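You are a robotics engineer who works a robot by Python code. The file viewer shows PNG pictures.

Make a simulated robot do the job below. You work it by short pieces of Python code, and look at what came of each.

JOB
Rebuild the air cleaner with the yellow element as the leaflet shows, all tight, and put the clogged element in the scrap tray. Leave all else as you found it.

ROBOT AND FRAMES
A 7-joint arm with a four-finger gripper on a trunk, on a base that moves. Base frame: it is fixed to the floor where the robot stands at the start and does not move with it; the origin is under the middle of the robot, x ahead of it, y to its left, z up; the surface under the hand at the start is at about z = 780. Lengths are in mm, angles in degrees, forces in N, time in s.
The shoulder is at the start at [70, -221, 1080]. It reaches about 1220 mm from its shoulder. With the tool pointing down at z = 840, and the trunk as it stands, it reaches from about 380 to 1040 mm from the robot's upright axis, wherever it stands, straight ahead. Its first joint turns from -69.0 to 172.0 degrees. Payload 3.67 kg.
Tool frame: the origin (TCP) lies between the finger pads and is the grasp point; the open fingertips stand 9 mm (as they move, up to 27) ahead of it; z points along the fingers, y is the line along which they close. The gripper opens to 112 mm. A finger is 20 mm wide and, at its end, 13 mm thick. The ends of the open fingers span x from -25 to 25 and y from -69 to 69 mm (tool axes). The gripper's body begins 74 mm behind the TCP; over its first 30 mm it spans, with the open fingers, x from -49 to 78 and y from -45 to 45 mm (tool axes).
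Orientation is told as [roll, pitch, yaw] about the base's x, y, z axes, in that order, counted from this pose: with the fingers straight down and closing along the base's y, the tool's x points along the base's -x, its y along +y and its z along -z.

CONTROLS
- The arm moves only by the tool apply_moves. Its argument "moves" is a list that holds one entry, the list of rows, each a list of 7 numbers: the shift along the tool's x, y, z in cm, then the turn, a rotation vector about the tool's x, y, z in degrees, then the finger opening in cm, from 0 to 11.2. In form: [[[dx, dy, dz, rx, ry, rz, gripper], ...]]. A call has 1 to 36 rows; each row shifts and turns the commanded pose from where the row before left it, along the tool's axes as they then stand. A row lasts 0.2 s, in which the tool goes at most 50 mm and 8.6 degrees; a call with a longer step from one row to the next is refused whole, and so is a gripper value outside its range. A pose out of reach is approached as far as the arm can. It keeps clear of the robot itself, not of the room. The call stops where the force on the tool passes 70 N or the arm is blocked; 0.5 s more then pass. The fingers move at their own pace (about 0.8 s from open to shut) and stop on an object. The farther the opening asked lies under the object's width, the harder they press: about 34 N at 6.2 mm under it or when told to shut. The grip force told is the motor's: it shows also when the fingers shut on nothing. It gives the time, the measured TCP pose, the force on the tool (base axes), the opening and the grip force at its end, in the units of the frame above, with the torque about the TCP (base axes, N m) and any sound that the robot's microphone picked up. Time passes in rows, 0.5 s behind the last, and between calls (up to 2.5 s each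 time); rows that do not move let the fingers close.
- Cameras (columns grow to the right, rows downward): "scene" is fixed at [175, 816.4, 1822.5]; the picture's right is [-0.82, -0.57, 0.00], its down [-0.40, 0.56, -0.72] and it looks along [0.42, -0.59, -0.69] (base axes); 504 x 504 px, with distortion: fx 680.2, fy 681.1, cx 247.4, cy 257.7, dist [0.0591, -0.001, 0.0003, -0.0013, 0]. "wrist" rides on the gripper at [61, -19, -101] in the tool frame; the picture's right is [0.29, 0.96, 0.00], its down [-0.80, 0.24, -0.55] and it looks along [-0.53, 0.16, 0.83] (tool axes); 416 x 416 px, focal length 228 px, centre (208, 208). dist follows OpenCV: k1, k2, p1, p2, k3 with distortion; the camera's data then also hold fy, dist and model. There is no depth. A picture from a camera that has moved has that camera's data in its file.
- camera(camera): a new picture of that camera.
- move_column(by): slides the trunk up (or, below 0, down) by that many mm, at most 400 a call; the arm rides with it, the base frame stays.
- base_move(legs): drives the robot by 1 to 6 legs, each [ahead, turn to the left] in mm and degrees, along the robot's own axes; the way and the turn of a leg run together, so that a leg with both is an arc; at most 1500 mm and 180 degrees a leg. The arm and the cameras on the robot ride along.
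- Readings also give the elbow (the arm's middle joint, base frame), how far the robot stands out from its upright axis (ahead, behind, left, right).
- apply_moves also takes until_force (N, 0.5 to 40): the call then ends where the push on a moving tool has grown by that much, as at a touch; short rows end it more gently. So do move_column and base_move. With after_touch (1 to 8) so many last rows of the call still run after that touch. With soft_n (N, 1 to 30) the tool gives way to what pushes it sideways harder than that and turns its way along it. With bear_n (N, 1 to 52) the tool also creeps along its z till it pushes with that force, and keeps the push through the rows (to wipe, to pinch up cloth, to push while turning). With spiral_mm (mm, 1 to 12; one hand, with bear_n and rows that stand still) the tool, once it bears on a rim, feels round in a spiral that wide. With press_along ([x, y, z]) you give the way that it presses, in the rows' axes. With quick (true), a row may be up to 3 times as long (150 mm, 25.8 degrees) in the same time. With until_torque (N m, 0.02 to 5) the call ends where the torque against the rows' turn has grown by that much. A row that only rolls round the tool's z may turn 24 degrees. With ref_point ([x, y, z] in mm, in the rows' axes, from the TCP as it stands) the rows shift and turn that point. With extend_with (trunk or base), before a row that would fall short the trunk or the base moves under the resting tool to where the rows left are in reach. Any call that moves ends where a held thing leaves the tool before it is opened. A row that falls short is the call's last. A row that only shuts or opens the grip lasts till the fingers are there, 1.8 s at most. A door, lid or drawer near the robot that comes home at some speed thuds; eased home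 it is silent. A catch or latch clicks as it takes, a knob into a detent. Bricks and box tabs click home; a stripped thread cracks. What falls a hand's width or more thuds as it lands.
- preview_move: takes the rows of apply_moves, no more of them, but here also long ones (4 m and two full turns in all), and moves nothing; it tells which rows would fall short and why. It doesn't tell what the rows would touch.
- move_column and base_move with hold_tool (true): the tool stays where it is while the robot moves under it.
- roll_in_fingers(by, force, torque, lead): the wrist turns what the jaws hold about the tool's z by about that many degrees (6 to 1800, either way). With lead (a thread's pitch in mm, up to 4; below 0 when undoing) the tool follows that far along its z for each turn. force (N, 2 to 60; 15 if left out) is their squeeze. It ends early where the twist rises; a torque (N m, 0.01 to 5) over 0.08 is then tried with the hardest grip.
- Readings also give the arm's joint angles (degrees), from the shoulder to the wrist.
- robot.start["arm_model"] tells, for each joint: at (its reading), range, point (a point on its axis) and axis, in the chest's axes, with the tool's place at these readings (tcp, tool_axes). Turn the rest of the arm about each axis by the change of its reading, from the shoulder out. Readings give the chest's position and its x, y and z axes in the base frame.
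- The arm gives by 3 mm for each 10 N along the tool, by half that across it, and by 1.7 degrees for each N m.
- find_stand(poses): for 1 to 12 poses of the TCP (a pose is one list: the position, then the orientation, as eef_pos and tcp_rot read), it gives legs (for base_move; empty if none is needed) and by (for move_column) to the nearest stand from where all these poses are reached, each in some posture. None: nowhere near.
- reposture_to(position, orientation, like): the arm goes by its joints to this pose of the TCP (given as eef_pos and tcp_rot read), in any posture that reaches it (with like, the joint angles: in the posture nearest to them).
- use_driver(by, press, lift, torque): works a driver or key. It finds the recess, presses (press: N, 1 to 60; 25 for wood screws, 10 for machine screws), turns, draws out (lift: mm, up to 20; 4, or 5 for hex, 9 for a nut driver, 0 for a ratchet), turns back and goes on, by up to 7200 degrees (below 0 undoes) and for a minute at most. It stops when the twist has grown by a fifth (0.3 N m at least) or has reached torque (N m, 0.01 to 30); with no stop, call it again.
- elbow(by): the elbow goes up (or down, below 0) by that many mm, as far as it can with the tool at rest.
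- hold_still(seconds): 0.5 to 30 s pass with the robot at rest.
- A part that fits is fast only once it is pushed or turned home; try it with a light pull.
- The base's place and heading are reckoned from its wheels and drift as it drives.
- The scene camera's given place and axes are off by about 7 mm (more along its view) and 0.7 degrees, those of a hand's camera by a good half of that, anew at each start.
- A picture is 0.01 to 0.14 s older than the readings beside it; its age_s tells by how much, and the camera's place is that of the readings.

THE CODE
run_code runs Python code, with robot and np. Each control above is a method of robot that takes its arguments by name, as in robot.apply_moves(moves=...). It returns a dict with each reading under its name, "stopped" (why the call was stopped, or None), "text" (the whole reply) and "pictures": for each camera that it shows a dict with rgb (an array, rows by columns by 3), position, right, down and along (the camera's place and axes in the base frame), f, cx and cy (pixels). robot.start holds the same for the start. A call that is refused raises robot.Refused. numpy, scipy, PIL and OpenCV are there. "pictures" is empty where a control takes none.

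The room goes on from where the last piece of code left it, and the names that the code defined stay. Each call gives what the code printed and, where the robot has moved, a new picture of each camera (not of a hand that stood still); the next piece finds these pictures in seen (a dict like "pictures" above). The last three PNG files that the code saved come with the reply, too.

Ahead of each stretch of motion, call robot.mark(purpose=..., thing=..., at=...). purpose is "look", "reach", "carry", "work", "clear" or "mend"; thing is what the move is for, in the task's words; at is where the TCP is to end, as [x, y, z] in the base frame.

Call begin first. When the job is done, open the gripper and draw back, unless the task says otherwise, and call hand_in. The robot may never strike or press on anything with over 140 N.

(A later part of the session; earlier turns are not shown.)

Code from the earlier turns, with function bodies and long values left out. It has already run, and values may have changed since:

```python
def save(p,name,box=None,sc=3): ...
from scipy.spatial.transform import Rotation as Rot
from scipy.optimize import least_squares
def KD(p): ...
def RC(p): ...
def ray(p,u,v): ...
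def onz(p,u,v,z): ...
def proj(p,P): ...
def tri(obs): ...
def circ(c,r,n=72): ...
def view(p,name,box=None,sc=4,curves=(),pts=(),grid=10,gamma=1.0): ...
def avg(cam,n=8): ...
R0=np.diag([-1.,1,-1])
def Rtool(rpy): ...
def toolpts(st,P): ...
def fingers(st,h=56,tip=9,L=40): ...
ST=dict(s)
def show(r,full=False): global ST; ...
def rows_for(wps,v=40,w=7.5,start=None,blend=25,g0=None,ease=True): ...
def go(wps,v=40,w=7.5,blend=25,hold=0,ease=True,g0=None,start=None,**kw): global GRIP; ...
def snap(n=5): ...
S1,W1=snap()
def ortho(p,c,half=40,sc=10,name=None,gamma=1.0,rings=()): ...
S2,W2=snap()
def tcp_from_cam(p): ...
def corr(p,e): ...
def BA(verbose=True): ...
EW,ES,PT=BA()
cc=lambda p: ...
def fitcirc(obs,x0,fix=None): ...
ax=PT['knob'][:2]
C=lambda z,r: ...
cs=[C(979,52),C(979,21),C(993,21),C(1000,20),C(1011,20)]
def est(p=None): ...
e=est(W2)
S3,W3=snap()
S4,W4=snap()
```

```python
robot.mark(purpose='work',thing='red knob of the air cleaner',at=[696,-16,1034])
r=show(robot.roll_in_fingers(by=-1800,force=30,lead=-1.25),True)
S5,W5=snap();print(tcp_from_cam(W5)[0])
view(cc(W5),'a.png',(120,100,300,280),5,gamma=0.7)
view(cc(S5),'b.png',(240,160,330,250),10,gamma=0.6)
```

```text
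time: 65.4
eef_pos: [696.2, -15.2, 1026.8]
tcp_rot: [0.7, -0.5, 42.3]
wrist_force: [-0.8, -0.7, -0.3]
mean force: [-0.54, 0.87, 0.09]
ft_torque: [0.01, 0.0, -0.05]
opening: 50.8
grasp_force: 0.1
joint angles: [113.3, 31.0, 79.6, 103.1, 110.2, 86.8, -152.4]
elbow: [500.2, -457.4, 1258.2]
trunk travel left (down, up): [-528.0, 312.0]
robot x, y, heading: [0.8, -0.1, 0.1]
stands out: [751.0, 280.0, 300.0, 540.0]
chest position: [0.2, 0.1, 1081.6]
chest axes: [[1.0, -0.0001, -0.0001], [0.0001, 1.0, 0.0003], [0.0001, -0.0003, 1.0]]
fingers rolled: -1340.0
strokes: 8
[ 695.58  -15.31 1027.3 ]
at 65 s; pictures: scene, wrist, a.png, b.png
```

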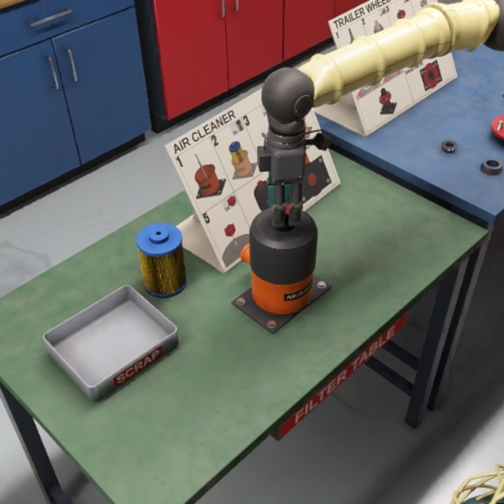

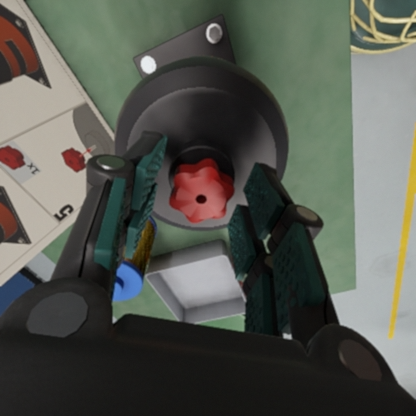

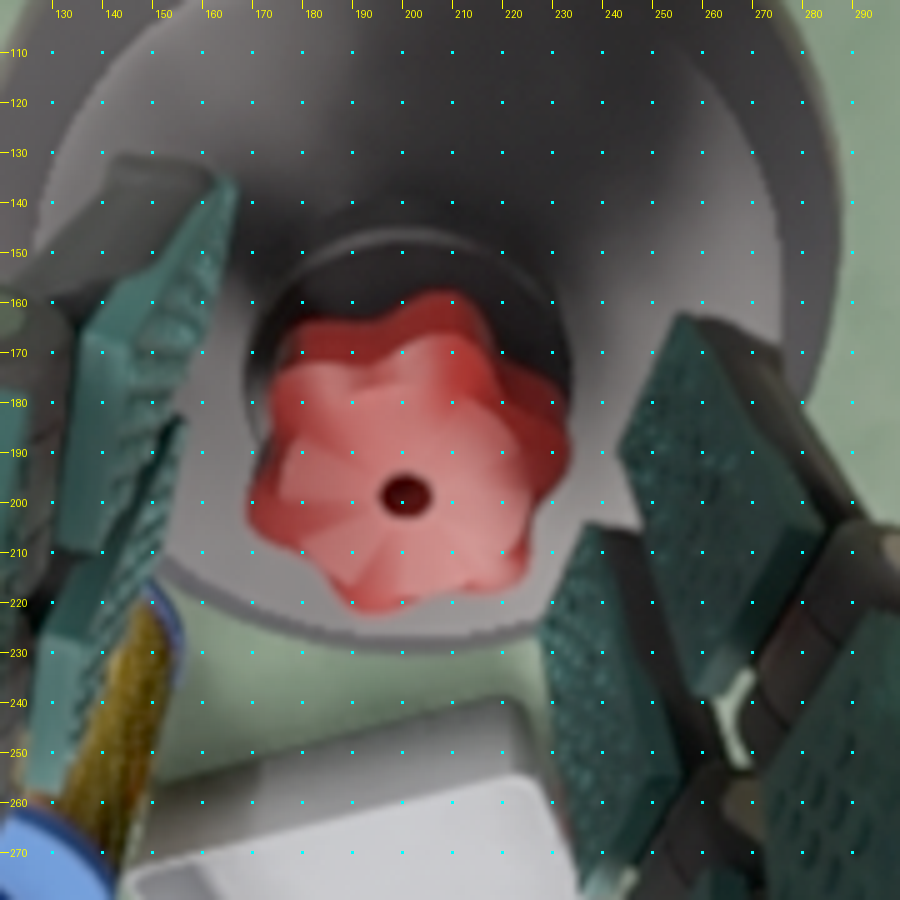

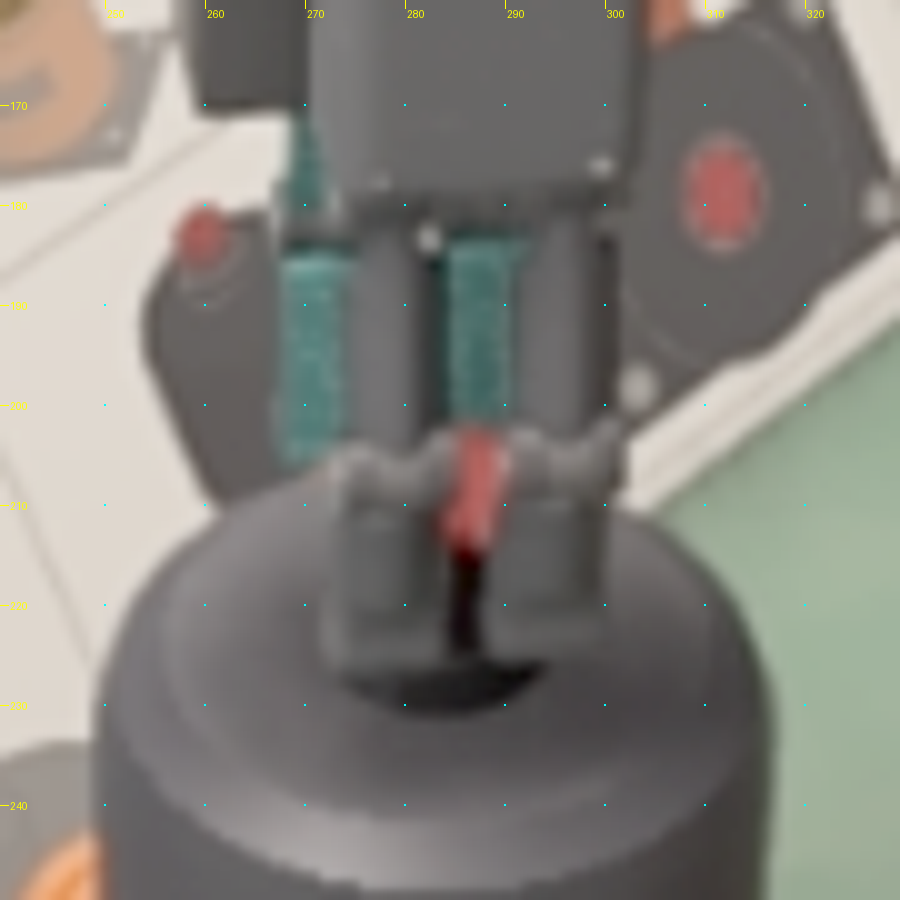

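```python
def onaxis(p,u,v,axy):
    q=cc(p);d=ray(q,u,v);o=q['position'];t=np.dot(np.array(axy)-o[:2],d[:2])/np.dot(d[:2],d[:2]);X=o+t*d;return X
for p,u,v in[(W2,204.8,160.8),(W3,200.2,197.4),(W4,200,198.2),(W5,200.7,198.7)]:print(onaxis(p,u,v,ax))
for p,uv in[(W3,[(202,140)]),(W5,[(202,145.5)])]: pass
view(cc(W5),'a.png',(100,10,310,250),4.5,curves=[C(982.4,52),C(993,21)],pts=[PT['b1'],PT['b2'],PT['c3']],gamma=0.7)
view(cc(W3),'b.png',(100,10,310,250),4.5,curves=[C(982.4,52),C(993,21)],pts=[PT['b1'],PT['c1'],PT['c3']],gamma=0.7)
print([k for k in r])
```

```text
[ 696.15  -14.99 1015.62]
[ 696.09  -15.12 1015.91]
[ 696.3   -14.68 1014.45]
[ 695.32  -14.62 1018.69]
['stopped', 'text', 'time', 'eef_pos', 'tcp_rot', 'wrist_force', 'mean force', 'ft_torque', 'opening', 'grasp_force', 'joint angles', 'elbow', 'trunk travel left (down, up)', 'robot x, y, heading', 'stands out', 'chest position', 'chest axes', 'fingers rolled', 'strokes', 'pictures']
at 65 s; pictures: a.png, b.png
```

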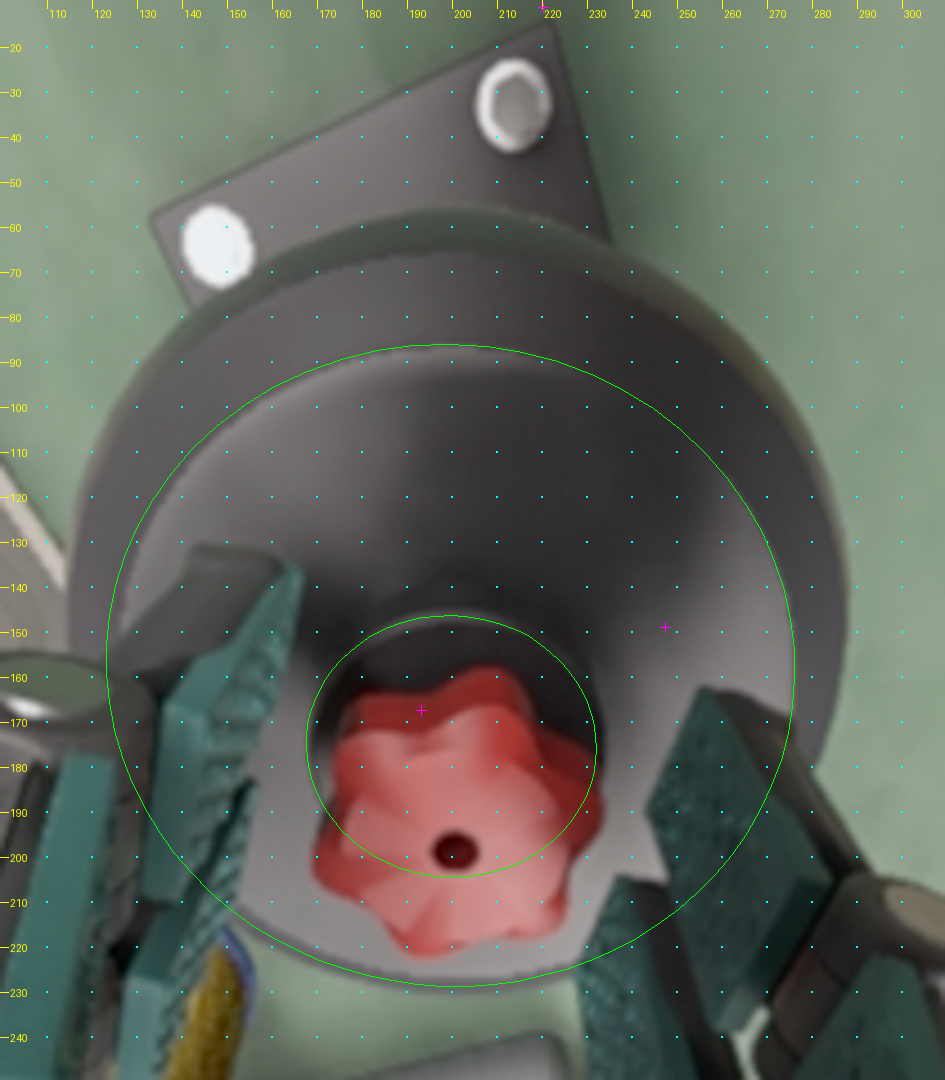

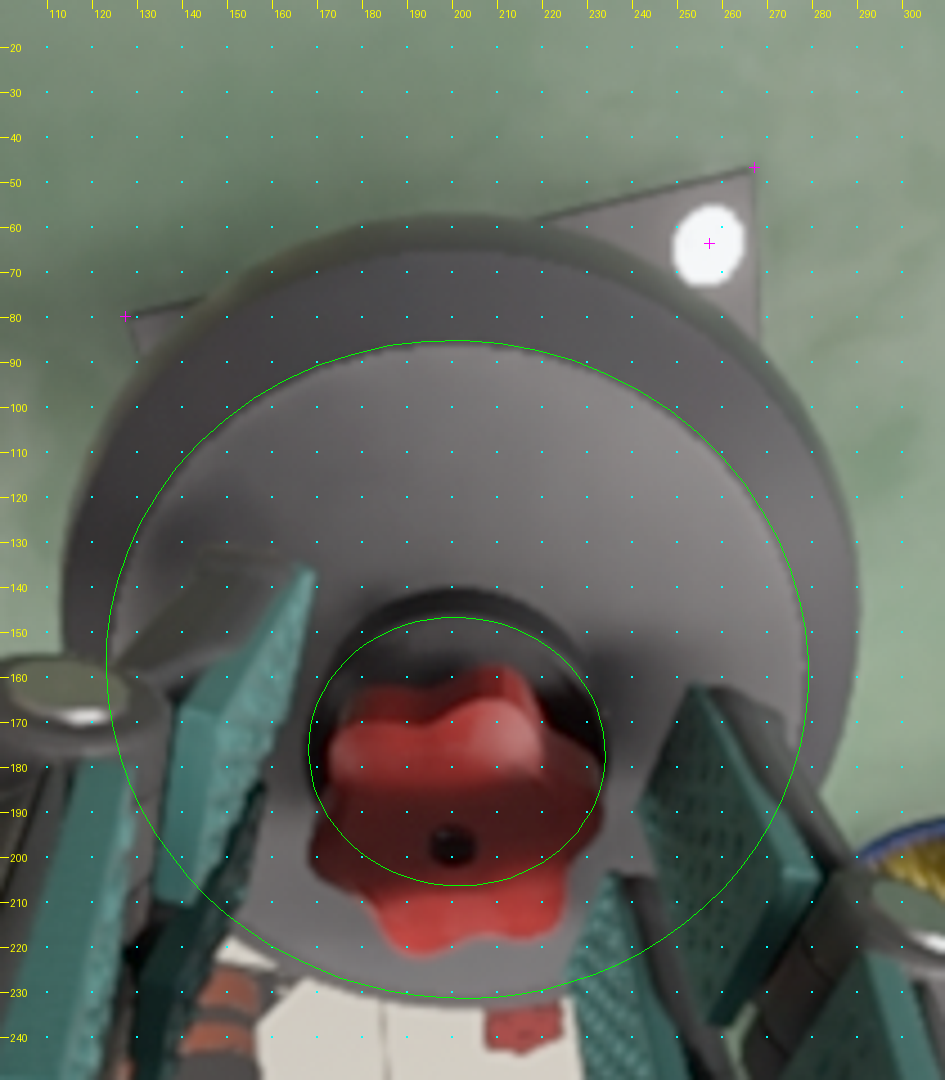

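```python
r=show(robot.roll_in_fingers(by=-1800,force=20,lead=-1.0))
S6,W6=snap();print(tcp_from_cam(W6)[0],r['stopped'])
view(cc(W6),'a.png',(120,100,300,280),5,gamma=0.7)
view(cc(S6),'b.png',(240,160,330,250),10,gamma=0.6)
```

```text
time: 76.1
eef_pos: [697.1, -17.4, 1033.4]
tcp_rot: [1.2, -0.4, 42.3]
wrist_force: [-0.7, 0.8, -1.1]
ft_torque: [0.03, 0.02, -0.02]
opening: 33.8
grasp_force: 33.9
joint angles: [113.4, 31.1, 80.0, 102.7, 110.8, 87.2, -152.8]
fingers rolled: -180.0
strokes: 2
stopped: it has come off its thread and is still held
[ 696.74  -15.26 1033.05] it has come off its thread and is still held
at 76 s; pictures: scene, wrist, a.png, b.png
```

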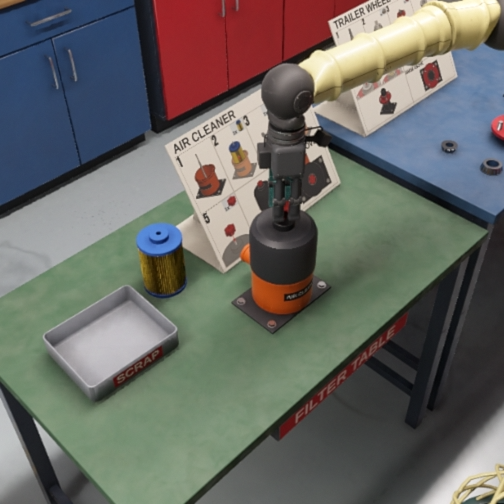

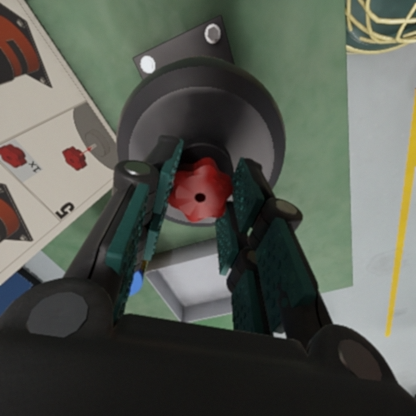

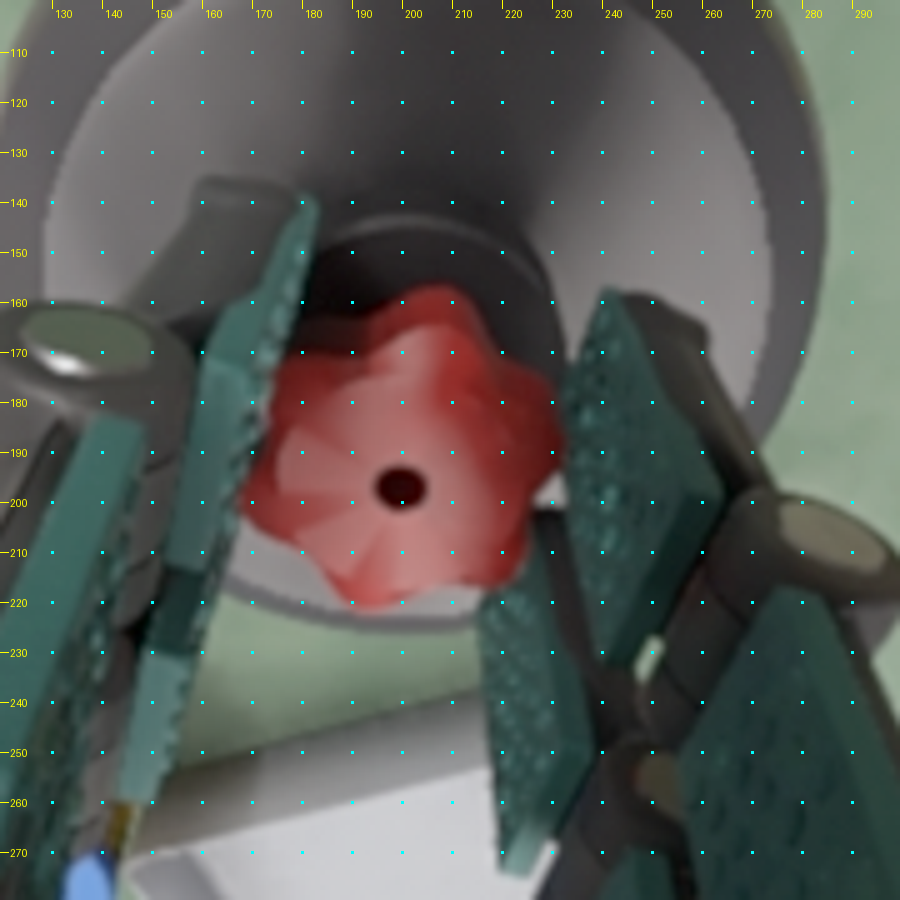

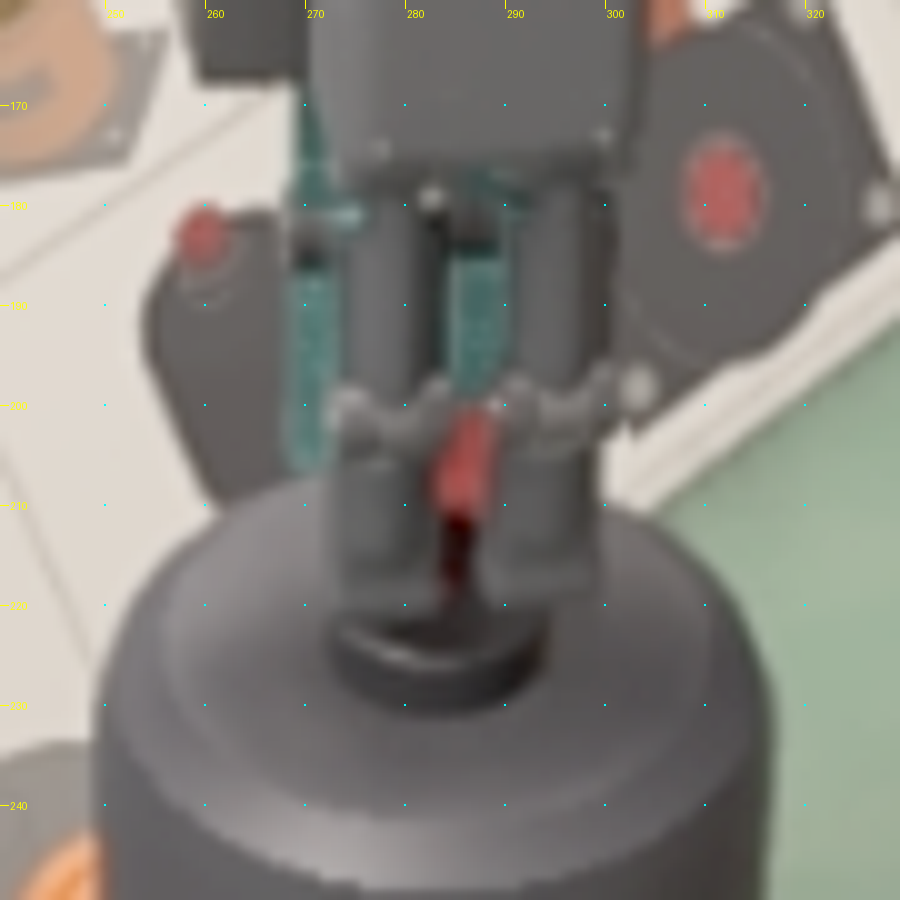

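```python
GRIP=26
e=est(W6);print(e)
KN=np.array([620,190.])
robot.mark(purpose='carry',thing='red knob of the air cleaner',at=[620,190,810])
r=go([(e['eef_pos']+[0,0,36],[0.6,-0.2,42.3],26),([*(KN+[20,-55]),1069],[0,0,15],26),([*KN,990],[0,0,0],26),([*KN,826],[0,0,0],26)],v=36,start=e,blend=16)
r=go([([*KN,800],[0,0,0],26)],v=2.5,ease=False,start=est(),until_force=3)
S7,W7=snap();print(tcp_from_cam(W7)[0],r['stopped'])
view(cc(W7),'a.png',(120,100,300,280),5,gamma=0.7)
view(cc(S7),'b.png',(160,70,350,400),3.5,gamma=0.8,grid=0)
```

```text
{'eef_pos': array([ 696.92,  -16.33, 1033.22]), 'tcp_rot': array([ 1.12, -0.43, 42.29])}
time: 79.7
eef_pos: [618.5, 188.7, 827.0]
tcp_rot: [-0.1, 0.1, 0.0]
wrist_force: [-0.2, -0.3, -0.4]
ft_torque: [0.01, -0.03, -0.02]
opening: 33.8
grasp_force: 33.4
joint angles: [107.8, 7.5, 67.4, 102.2, 104.3, 67.3, -91.8]
joints allow a turn about the tool's z of: [270.0, -80.0]
time: 81.7
eef_pos: [620.2, 189.0, 811.8]
tcp_rot: [-0.1, 0.1, 0.0]
wrist_force: [-1.1, 0.2, 1.5]
ft_torque: [-0.02, 0.01, -0.01]
opening: 33.8
grasp_force: 33.7
joint angles: [106.9, 7.2, 66.7, 101.7, 103.5, 66.6, -91.8]
joints allow a turn about the tool's z of: [280.0, -80.0]
stopped in row 8: the force on the tool changed by as much as was asked; the commanded pose now lies on the row's line, as far along as the tool got
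[620.26 191.31 813.63] stopped in row 8: the force on the tool changed by as much as was asked; the commanded pose now lies on the row's line, as far along as the tool got
at 82 s; pictures: scene, wrist, a.png, b.png
```

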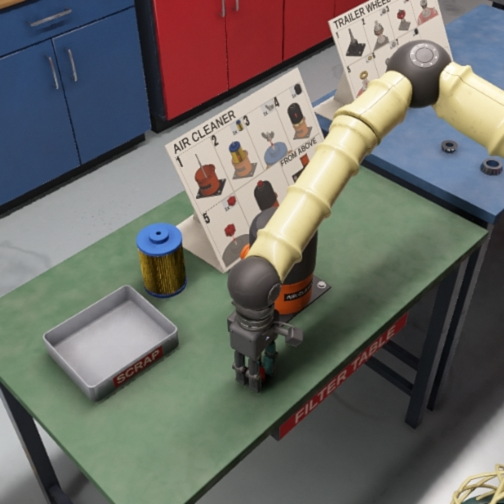

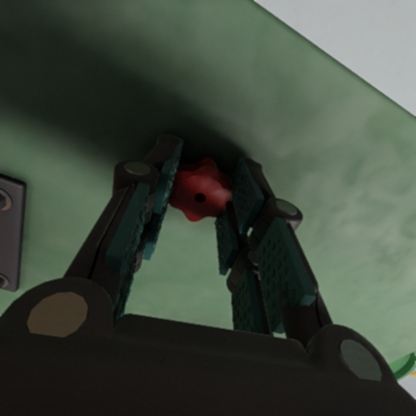

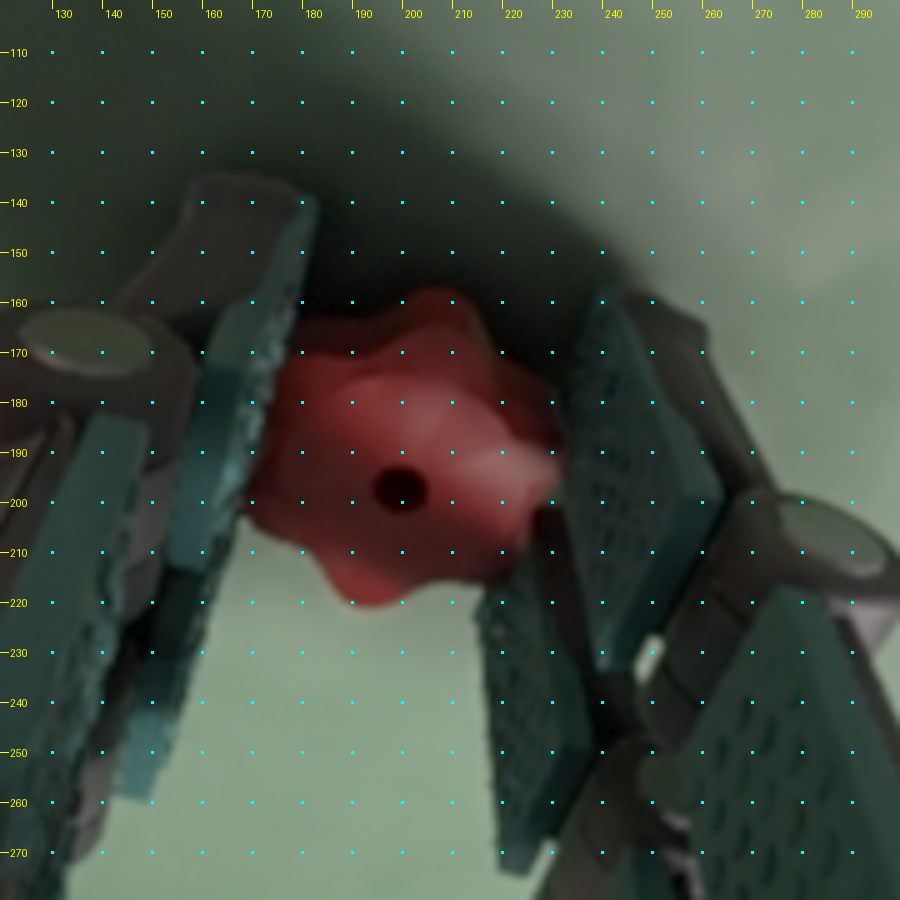

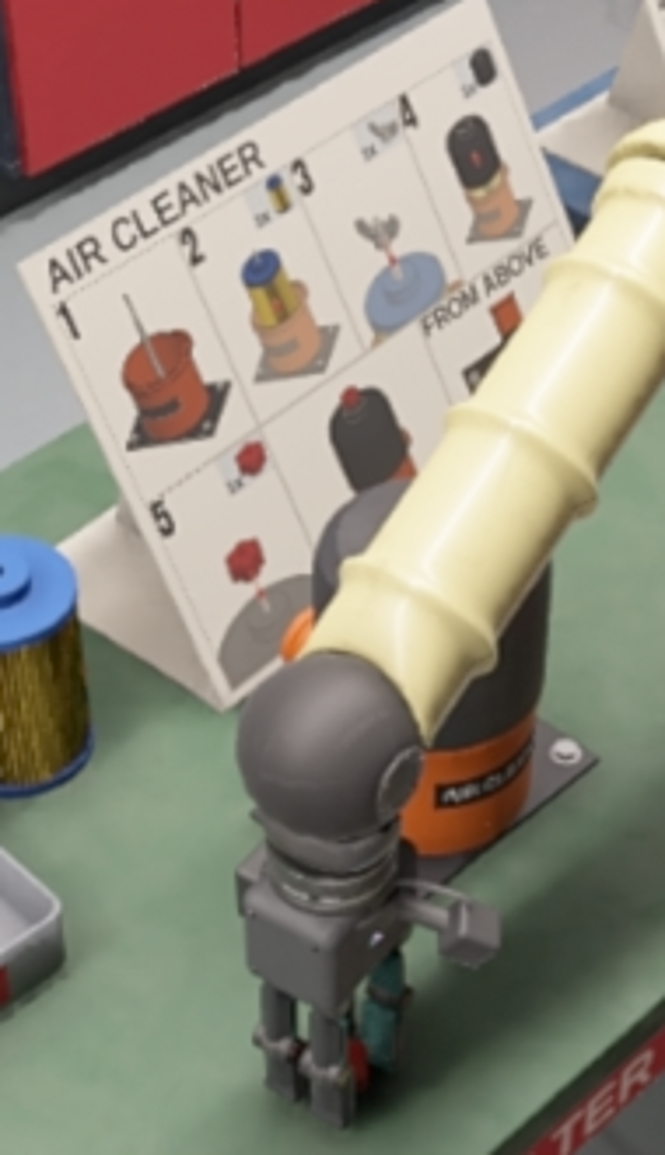

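```python
KNPOSE=est(W7);print(KNPOSE)
robot.mark(purpose='clear',thing='red knob of the air cleaner',at=[620,190,900])
r=show(robot.apply_moves(moves=[[[0,0,0,0,0,0,5.6]]]));GRIP=56
robot.mark(purpose='reach',thing='cover of the air cleaner',at=[696.4,-15.8,1010])
AX=np.array([696.4,-15.7])
r=go([([*KN,1000],[0,0,0],56),([*(KN+[20,-55]),1062],[0,0,0],56),([*AX,1062],[0,0,0],56)],v=42,start=est(),blend=30)
S8,W8=snap();print(tcp_from_cam(W8)[0],r['stopped'])
view(cc(W8),'a.png',(120,40,300,220),5.5,gamma=0.7,curves=[C(982.4,52),C(993,21)])
view(cc(S8),'b.png',(230,190,330,400),5,gamma=0.7)
```

```text
{'eef_pos': array([620.23, 190.16, 812.72]), 'tcp_rot': array([-0.04,  0.08,  0.03])}
time: 82.5
eef_pos: [620.4, 188.8, 811.6]
tcp_rot: [-0.1, 0.1, 0.0]
wrist_force: [0.4, -0.1, 0.2]
mean force: [-0.5, 0.0, 0.2]
ft_torque: [-0.03, 0.0, -0.02]
opening: 56.3
grasp_force: 0.1
joint angles: [106.9, 7.2, 66.7, 101.7, 103.5, 66.6, -91.8]
joints allow a turn about the tool's z of: [280.0, -80.0]
time: 85.4
eef_pos: [696.3, -15.0, 1064.0]
tcp_rot: [-0.1, -0.3, 0.0]
wrist_force: [0.2, -0.2, -0.5]
ft_torque: [-0.02, -0.01, 0.0]
opening: 56.3
grasp_force: 0.1
joint angles: [119.4, 29.6, 75.7, 101.6, 114.7, 86.1, -112.2]
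joints allow a turn about the tool's z of: [320.0, -60.0]
[ 695.27  -15.2  1065.17] None
at 85 s; pictures: scene, wrist, a.png, b.png
```

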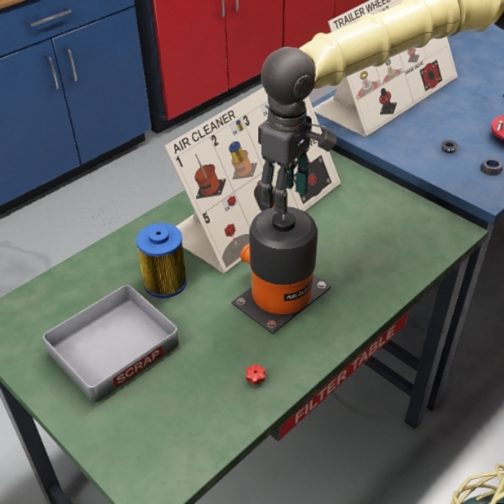

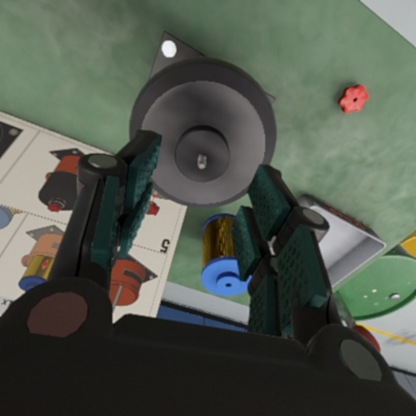

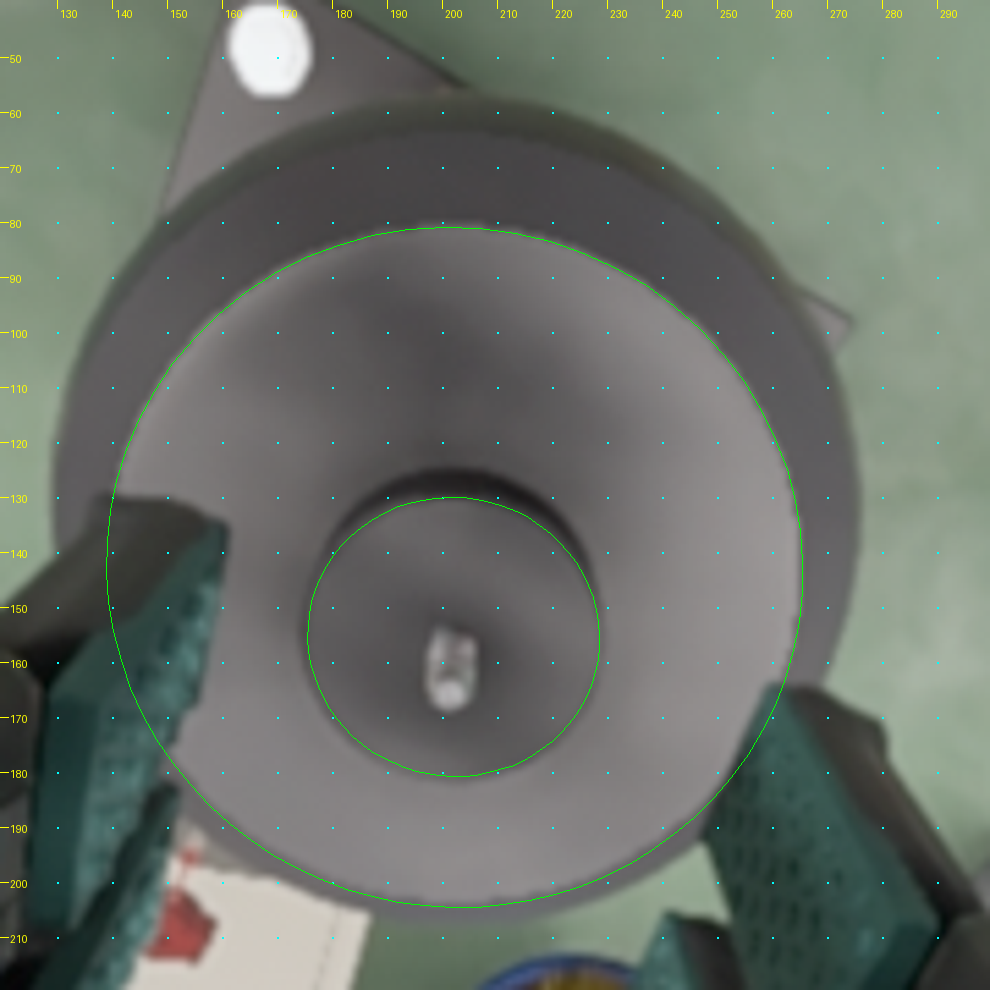

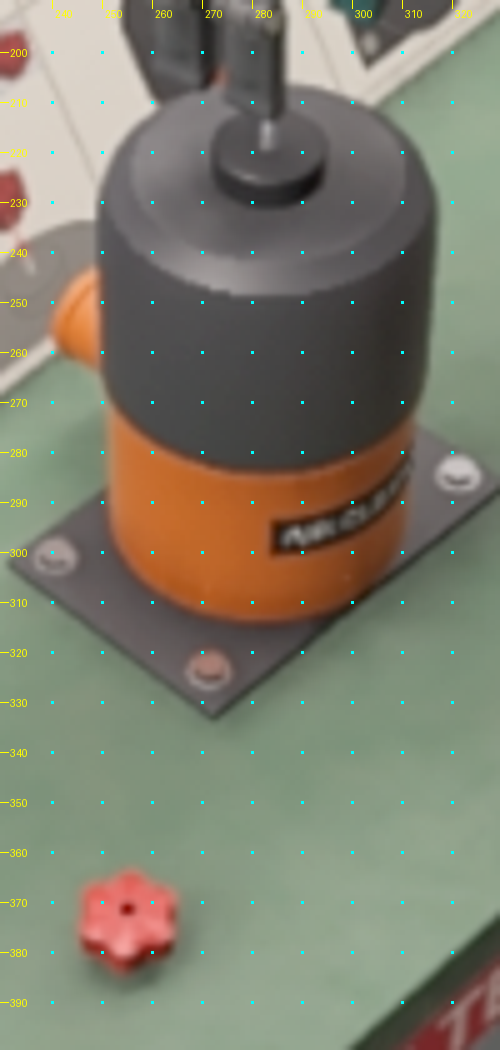

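```python
print('stud tip',onaxis(W8,201.3,165.7,ax),onaxis(S8,283.2,214,ax))
e=est(W8);print(e)
r=go([([696.2,-15.4,1011],[0,0,0],52)],v=22,start=e)
r=show(robot.apply_moves(moves=[[[0,0,0,0,0,0,3.0],[0,0,0,0,0,0,3.0]]]));GRIP=30
S9,W9=snap();print(tcp_from_cam(W9)[0],r['stopped'])
view(cc(W9),'a.png',(120,100,300,280),5,gamma=0.7,curves=[C(982.4,52),C(993,21)])
view(cc(S9),'b.png',(240,160,330,250),10,gamma=0.6)
```

```text
stud tip [ 696.13  -15.29 1010.12] [ 696.53  -14.85 1003.52]
{'eef_pos': array([ 695.78,  -15.1 , 1064.58]), 'tcp_rot': array([-0.12, -0.3 ,  0.07])}
time: 86.7
eef_pos: [696.3, -15.7, 1010.3]
tcp_rot: [0.3, -0.1, 0.2]
wrist_force: [0.6, 0.3, 0.2]
ft_torque: [0.01, 0.0, 0.0]
opening: 52.9
grasp_force: 0.1
joint angles: [116.5, 29.9, 73.7, 103.7, 111.8, 82.5, -111.0]
joints allow a turn about the tool's z of: [320.0, -60.0]
time: 88.0
eef_pos: [695.0, -16.1, 1010.2]
tcp_rot: [0.3, -0.1, 0.2]
wrist_force: [0.0, 0.3, 0.3]
mean force: [-0.19, -0.04, -0.06]
ft_torque: [0.0, 0.02, -0.01]
opening: 42.0
grasp_force: 33.9
joint angles: [116.6, 29.9, 73.7, 103.7, 111.9, 82.5, -111.0]
joints allow a turn about the tool's z of: [320.0, -60.0]
[ 695.43  -14.46 1011.68] None
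at 88 s; pictures: scene, wrist, a.png, b.png
```

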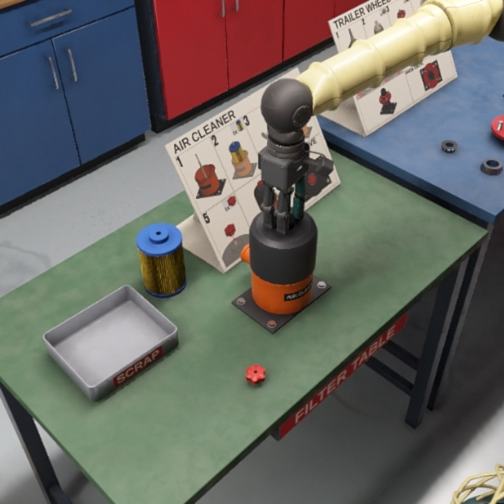

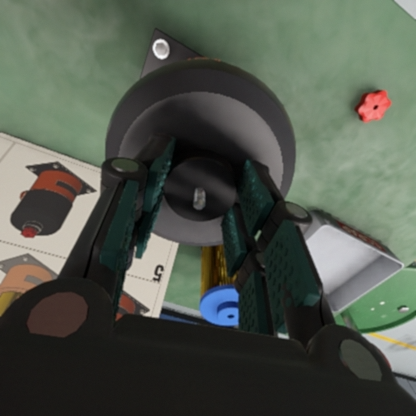

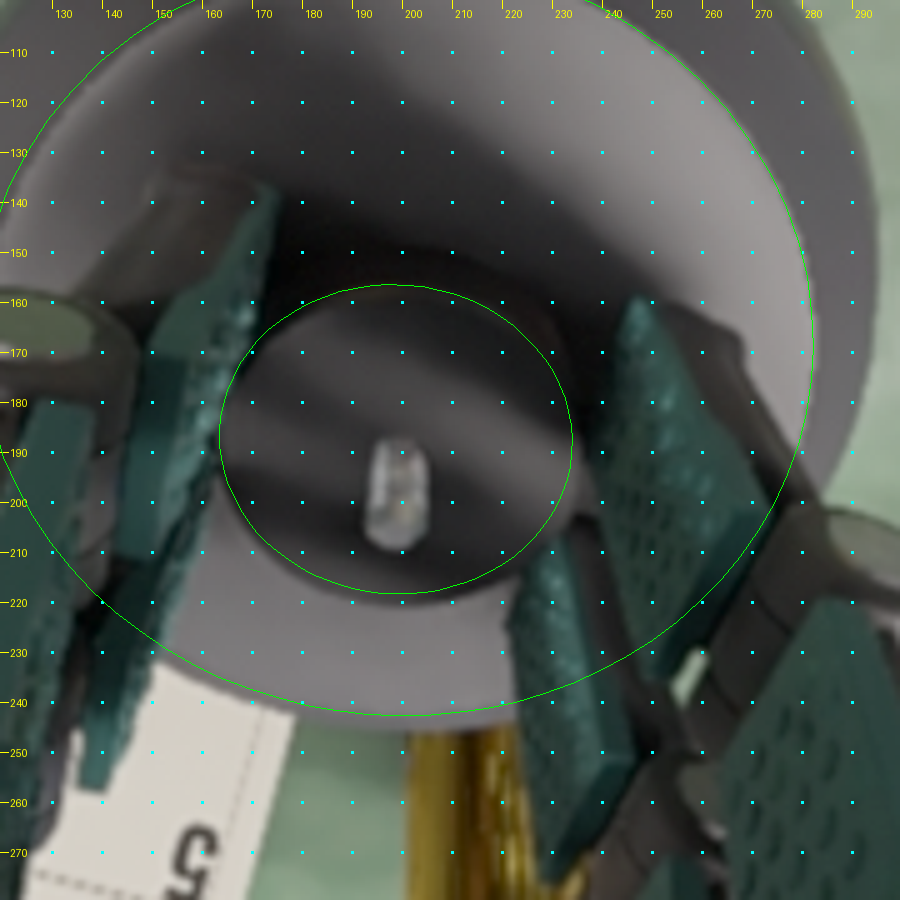

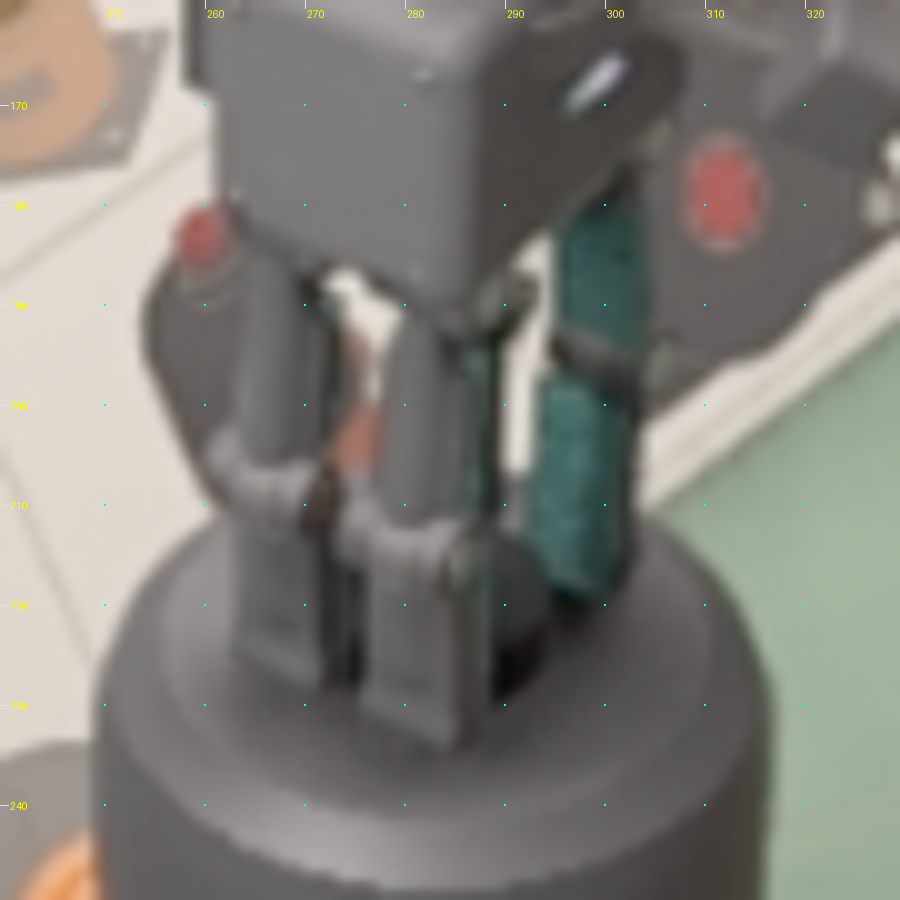

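```python
COVERPOSE=dict(eef_pos=np.array([695.7,-15.4,1010.7]),tcp_rot=np.array([0.3,-0.1,0.2]))
CV=np.array([615,-250.])
robot.mark(purpose='carry',thing='cover of the air cleaner',at=[615,-250,914])
r=go([([695.7,-15.4,1030],None,30)],v=6,start=COVERPOSE,until_force=20)
if not r['stopped'] and r['opening']>40:
    r=go([([695.7,-15.4,1175],None,30)],v=28,start=dict(eef_pos=[695.7,-15.4,1030],tcp_rot=COVERPOSE['tcp_rot']),hold=0)
S10,W10=snap();print(tcp_from_cam(W10)[0],r['stopped'])
view(cc(S10),'b.png',(225,120,345,340),5,gamma=0.7)
```

```text
time: 89.5
eef_pos: [695.3, -16.2, 1030.2]
tcp_rot: [0.3, -0.1, 0.2]
wrist_force: [0.0, 0.0, -2.1]
ft_torque: [0.02, -0.04, 0.0]
opening: 42.0
grasp_force: 33.9
joint angles: [117.6, 29.8, 74.4, 103.0, 113.0, 83.7, -111.4]
joints allow a turn about the tool's z of: [320.0, -60.0]
time: 91.4
eef_pos: [695.5, -14.2, 1175.9]
tcp_rot: [0.3, -0.1, 0.2]
wrist_force: [-0.4, -0.7, -1.5]
ft_torque: [0.02, 0.01, -0.02]
opening: 42.0
grasp_force: 33.8
joint angles: [124.8, 28.1, 79.2, 94.9, 120.9, 93.7, -115.2]
joints allow a turn about the tool's z of: [320.0, -60.0]
[ 695.13  -14.1  1174.67] None
at 91 s; pictures: scene, wrist, b.png
```

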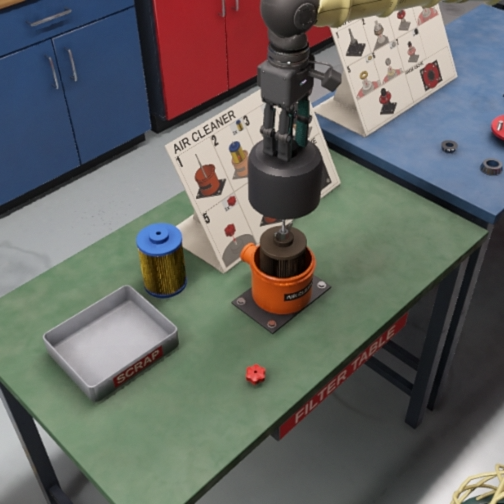

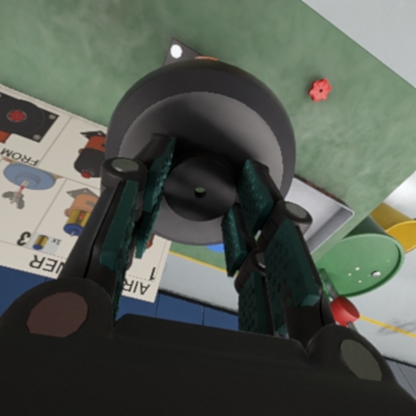

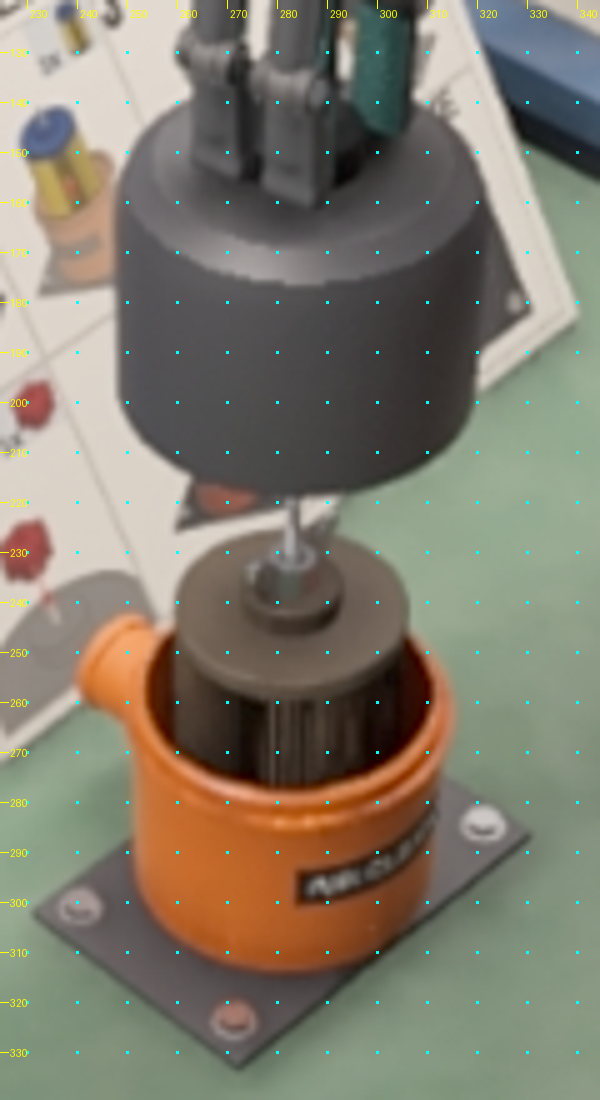

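```python
print(fitcirc([(S10,[(284,218.5),(260,213.5),(250,204),(310,210.5),(319,200)])],[696,-15,1042,63],fix=[695.5,-14.2]))
print(onz(cc(S10),366,135,780),onz(cc(S10),340.5,184,780),onz(cc(S10),487,231,780))
e=est(W10)
rows,_=rows_for([([*CV,1175],[0,0,0],30),([*CV,930],[0,0,0],30)],v=36,start=e,blend=70)
print(robot.preview_move(moves=[rows])['text'])
```

```text
(array([  696.  , -3779.21,  1048.34,    64.95]), np.float64(0.7453558999948906))
[ 832.14 -646.3   780.  ] [ 782.22 -418.44  780.  ] [ 418.35 -449.77  780.  ]
every row is in reach
at 91 s; pictures: scene, wrist
```

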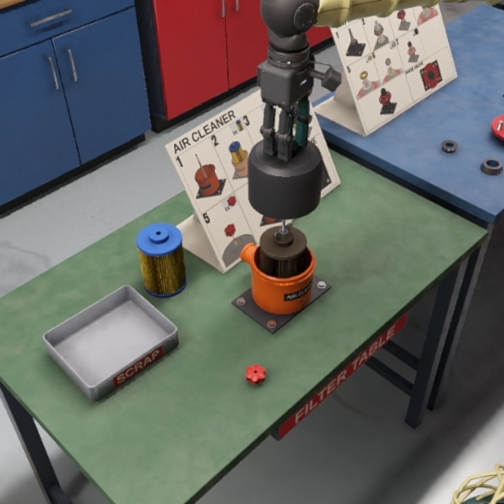

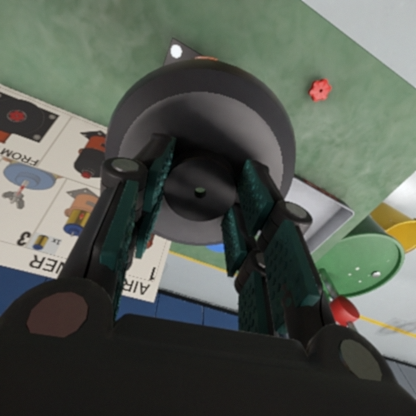

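```python
r=go([([*CV,1175],[0,0,0],30),([*CV,922],[0,0,0],30)],v=36,start=e,blend=70)
r=go([([*CV,895],[0,0,0],30)],v=2.5,ease=False,start=est(),until_force=4)
S11,W11=snap();print(tcp_from_cam(W11)[0],r['stopped'],r['elbow'])
view(cc(S11),'a.png',(250,200,320,280),12,gamma=0.7,grid=5)
```

```text
time: 95.1
eef_pos: [612.9, -252.1, 924.1]
tcp_rot: [-0.2, 0.0, 0.2]
wrist_force: [0.1, -0.6, -2.6]
ft_torque: [-0.01, 0.0, -0.02]
opening: 42.0
grasp_force: 33.7
joint angles: [116.1, 58.4, 67.0, 122.2, 101.0, 82.9, -119.7]
joints allow a turn about the tool's z of: [290.0, -50.0]
time: 97.0
eef_pos: [614.6, -251.3, 911.1]
tcp_rot: [-0.2, 0.0, -0.3]
wrist_force: [0.4, -0.3, -1.8]
ft_torque: [0.01, -0.01, -0.02]
opening: 42.0
grasp_force: 33.8
joint angles: [115.4, 58.3, 66.3, 122.3, 100.1, 81.9, -119.1]
joints allow a turn about the tool's z of: [290.0, -50.0]
stopped in row 7: the force on the tool changed by as much as was asked; the commanded pose now lies on the row's line, as far along as the tool got
[ 614.6  -250.37  910.75] stopped in row 7: the force on the tool changed by as much as was asked; the commanded pose now lies on the row's line, as far along as the tool got [349.5, -644.8, 1192.0]
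at 97 s; pictures: scene, wrist, a.png
```

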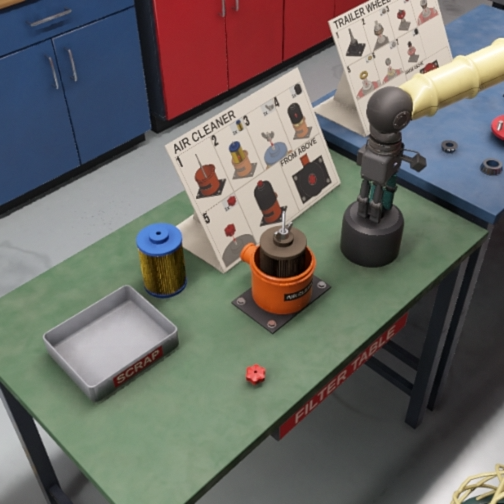

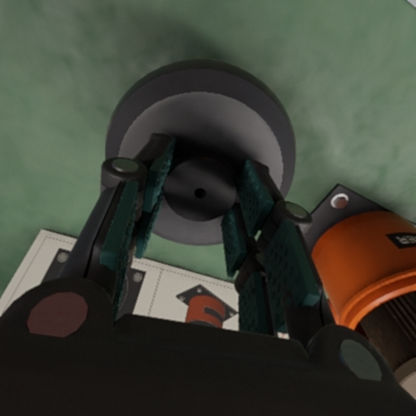

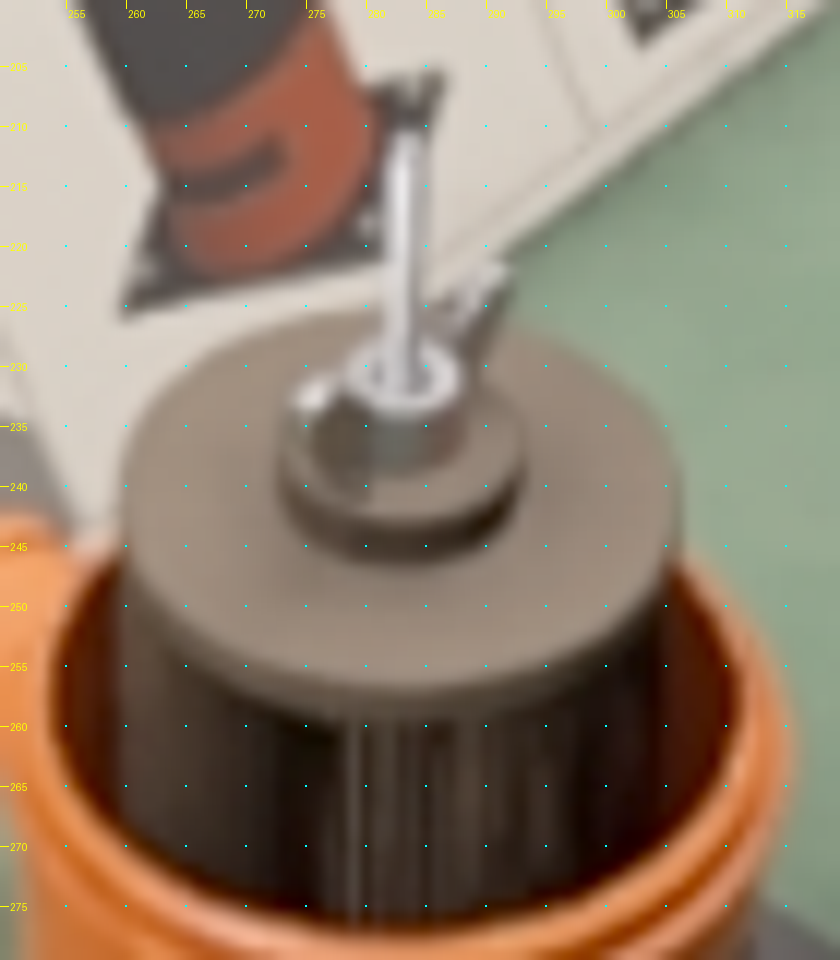

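```python
CVPOSE=est(W11);print(CVPOSE)
for n,uv in dict(stud=(283.3,211),hubtop=(283,230.7),wingmid=(283,227.3),boss=(283,236.2),cap=(283,241)).items():print(n,onaxis(S11,*uv,ax))
a=onz(cc(S11),275.5,232.7,970);b=onz(cc(S11),290.5,222,970);print(a,b,np.linalg.norm(a-b),np.degrees(np.arctan2(*(a-b)[1::-1])))
print(fitcirc([(S11,[(259.5,241),(306.5,241),(283,256.8),(270,227.8),(298,228.7),(266,252),(300,252)])],[696,-15,935,45],fix=ax))
print(fitcirc([(S11,[(272.7,237),(293.3,237),(283,242.8)])],[696,-15,947,20],fix=ax))
```

```text
{'eef_pos': array([ 614.6 , -250.83,  910.92]), 'tcp_rot': array([-0.19,  0.04, -0.36])}
stud [ 696.49  -14.88 1010.8 ]
hubtop [696.15 -15.09 961.89]
wingmid [696.3  -15.   970.51]
boss [695.92 -15.24 947.76]
cap [695.71 -15.37 935.26]
[699.93   5.47 970.  ] [693.07 -36.56 970.  ] 42.585037952953336 80.72450709487943
(array([ 696.  , 1151.57,  936.35,   45.72]), np.float64(0.17641143188003136))
(array([-438.79,  324.97,  948.94,   20.16]), np.float64(0.011854950955539161))
at 97 s; pictures: none, as the robot has not moved
```

```python
robot.mark(purpose='clear',thing='cover of the air cleaner',at=[615,-250,980])
r=show(robot.apply_moves(moves=[[[0,0,0,0,0,0,5.6]]]));GRIP=56
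robot.mark(purpose='reach',thing='wing nut',at=[696,-15.4,979])
r=go([([*CV,965],[0,0,0],56),([*(CV+[12,35]),1062],[0,0,-35],52),([696,-15.3,1062],[0,0,-99.3],36)],v=42,w=8.3,start=est(),blend=30)
S12,W12=snap();print(tcp_from_cam(W12)[0],r['stopped'])
view(cc(W12),'a.png',(150,80,260,190),9,gamma=0.7,curves=[C(936,45.5),C(948.5,20)],pts=[[*ax,1010],[*ax,962]])
ortho(cc(W12),[*ax,970],40,10,'b.png',gamma=0.7);
```

```text
time: 97.6
eef_pos: [614.3, -251.1, 910.8]
tcp_rot: [-0.1, 0.0, -0.3]
wrist_force: [0.0, -0.3, 0.1]
mean force: [-0.17, -0.48, -0.54]
ft_torque: [0.0, 0.01, -0.01]
opening: 55.8
grasp_force: 0.0
joint angles: [115.3, 58.4, 66.3, 122.3, 100.1, 81.8, -119.1]
joints allow a turn about the tool's z of: [290.0, -50.0]
time: 101.5
eef_pos: [697.4, -16.8, 1061.4]
tcp_rot: [-0.2, -0.1, -99.2]
wrist_force: [-0.2, 0.2, -0.6]
ft_torque: [0.03, 0.02, 0.03]
opening: 35.1
grasp_force: 0.1
joint angles: [127.0, 27.2, 65.4, 101.4, 121.3, 79.3, -16.8]
joints allow a turn about the tool's z of: [220.0, -160.0]
[ 695.21  -15.31 1061.9 ] None
at 102 s; pictures: scene, wrist, a.png, b.png
```

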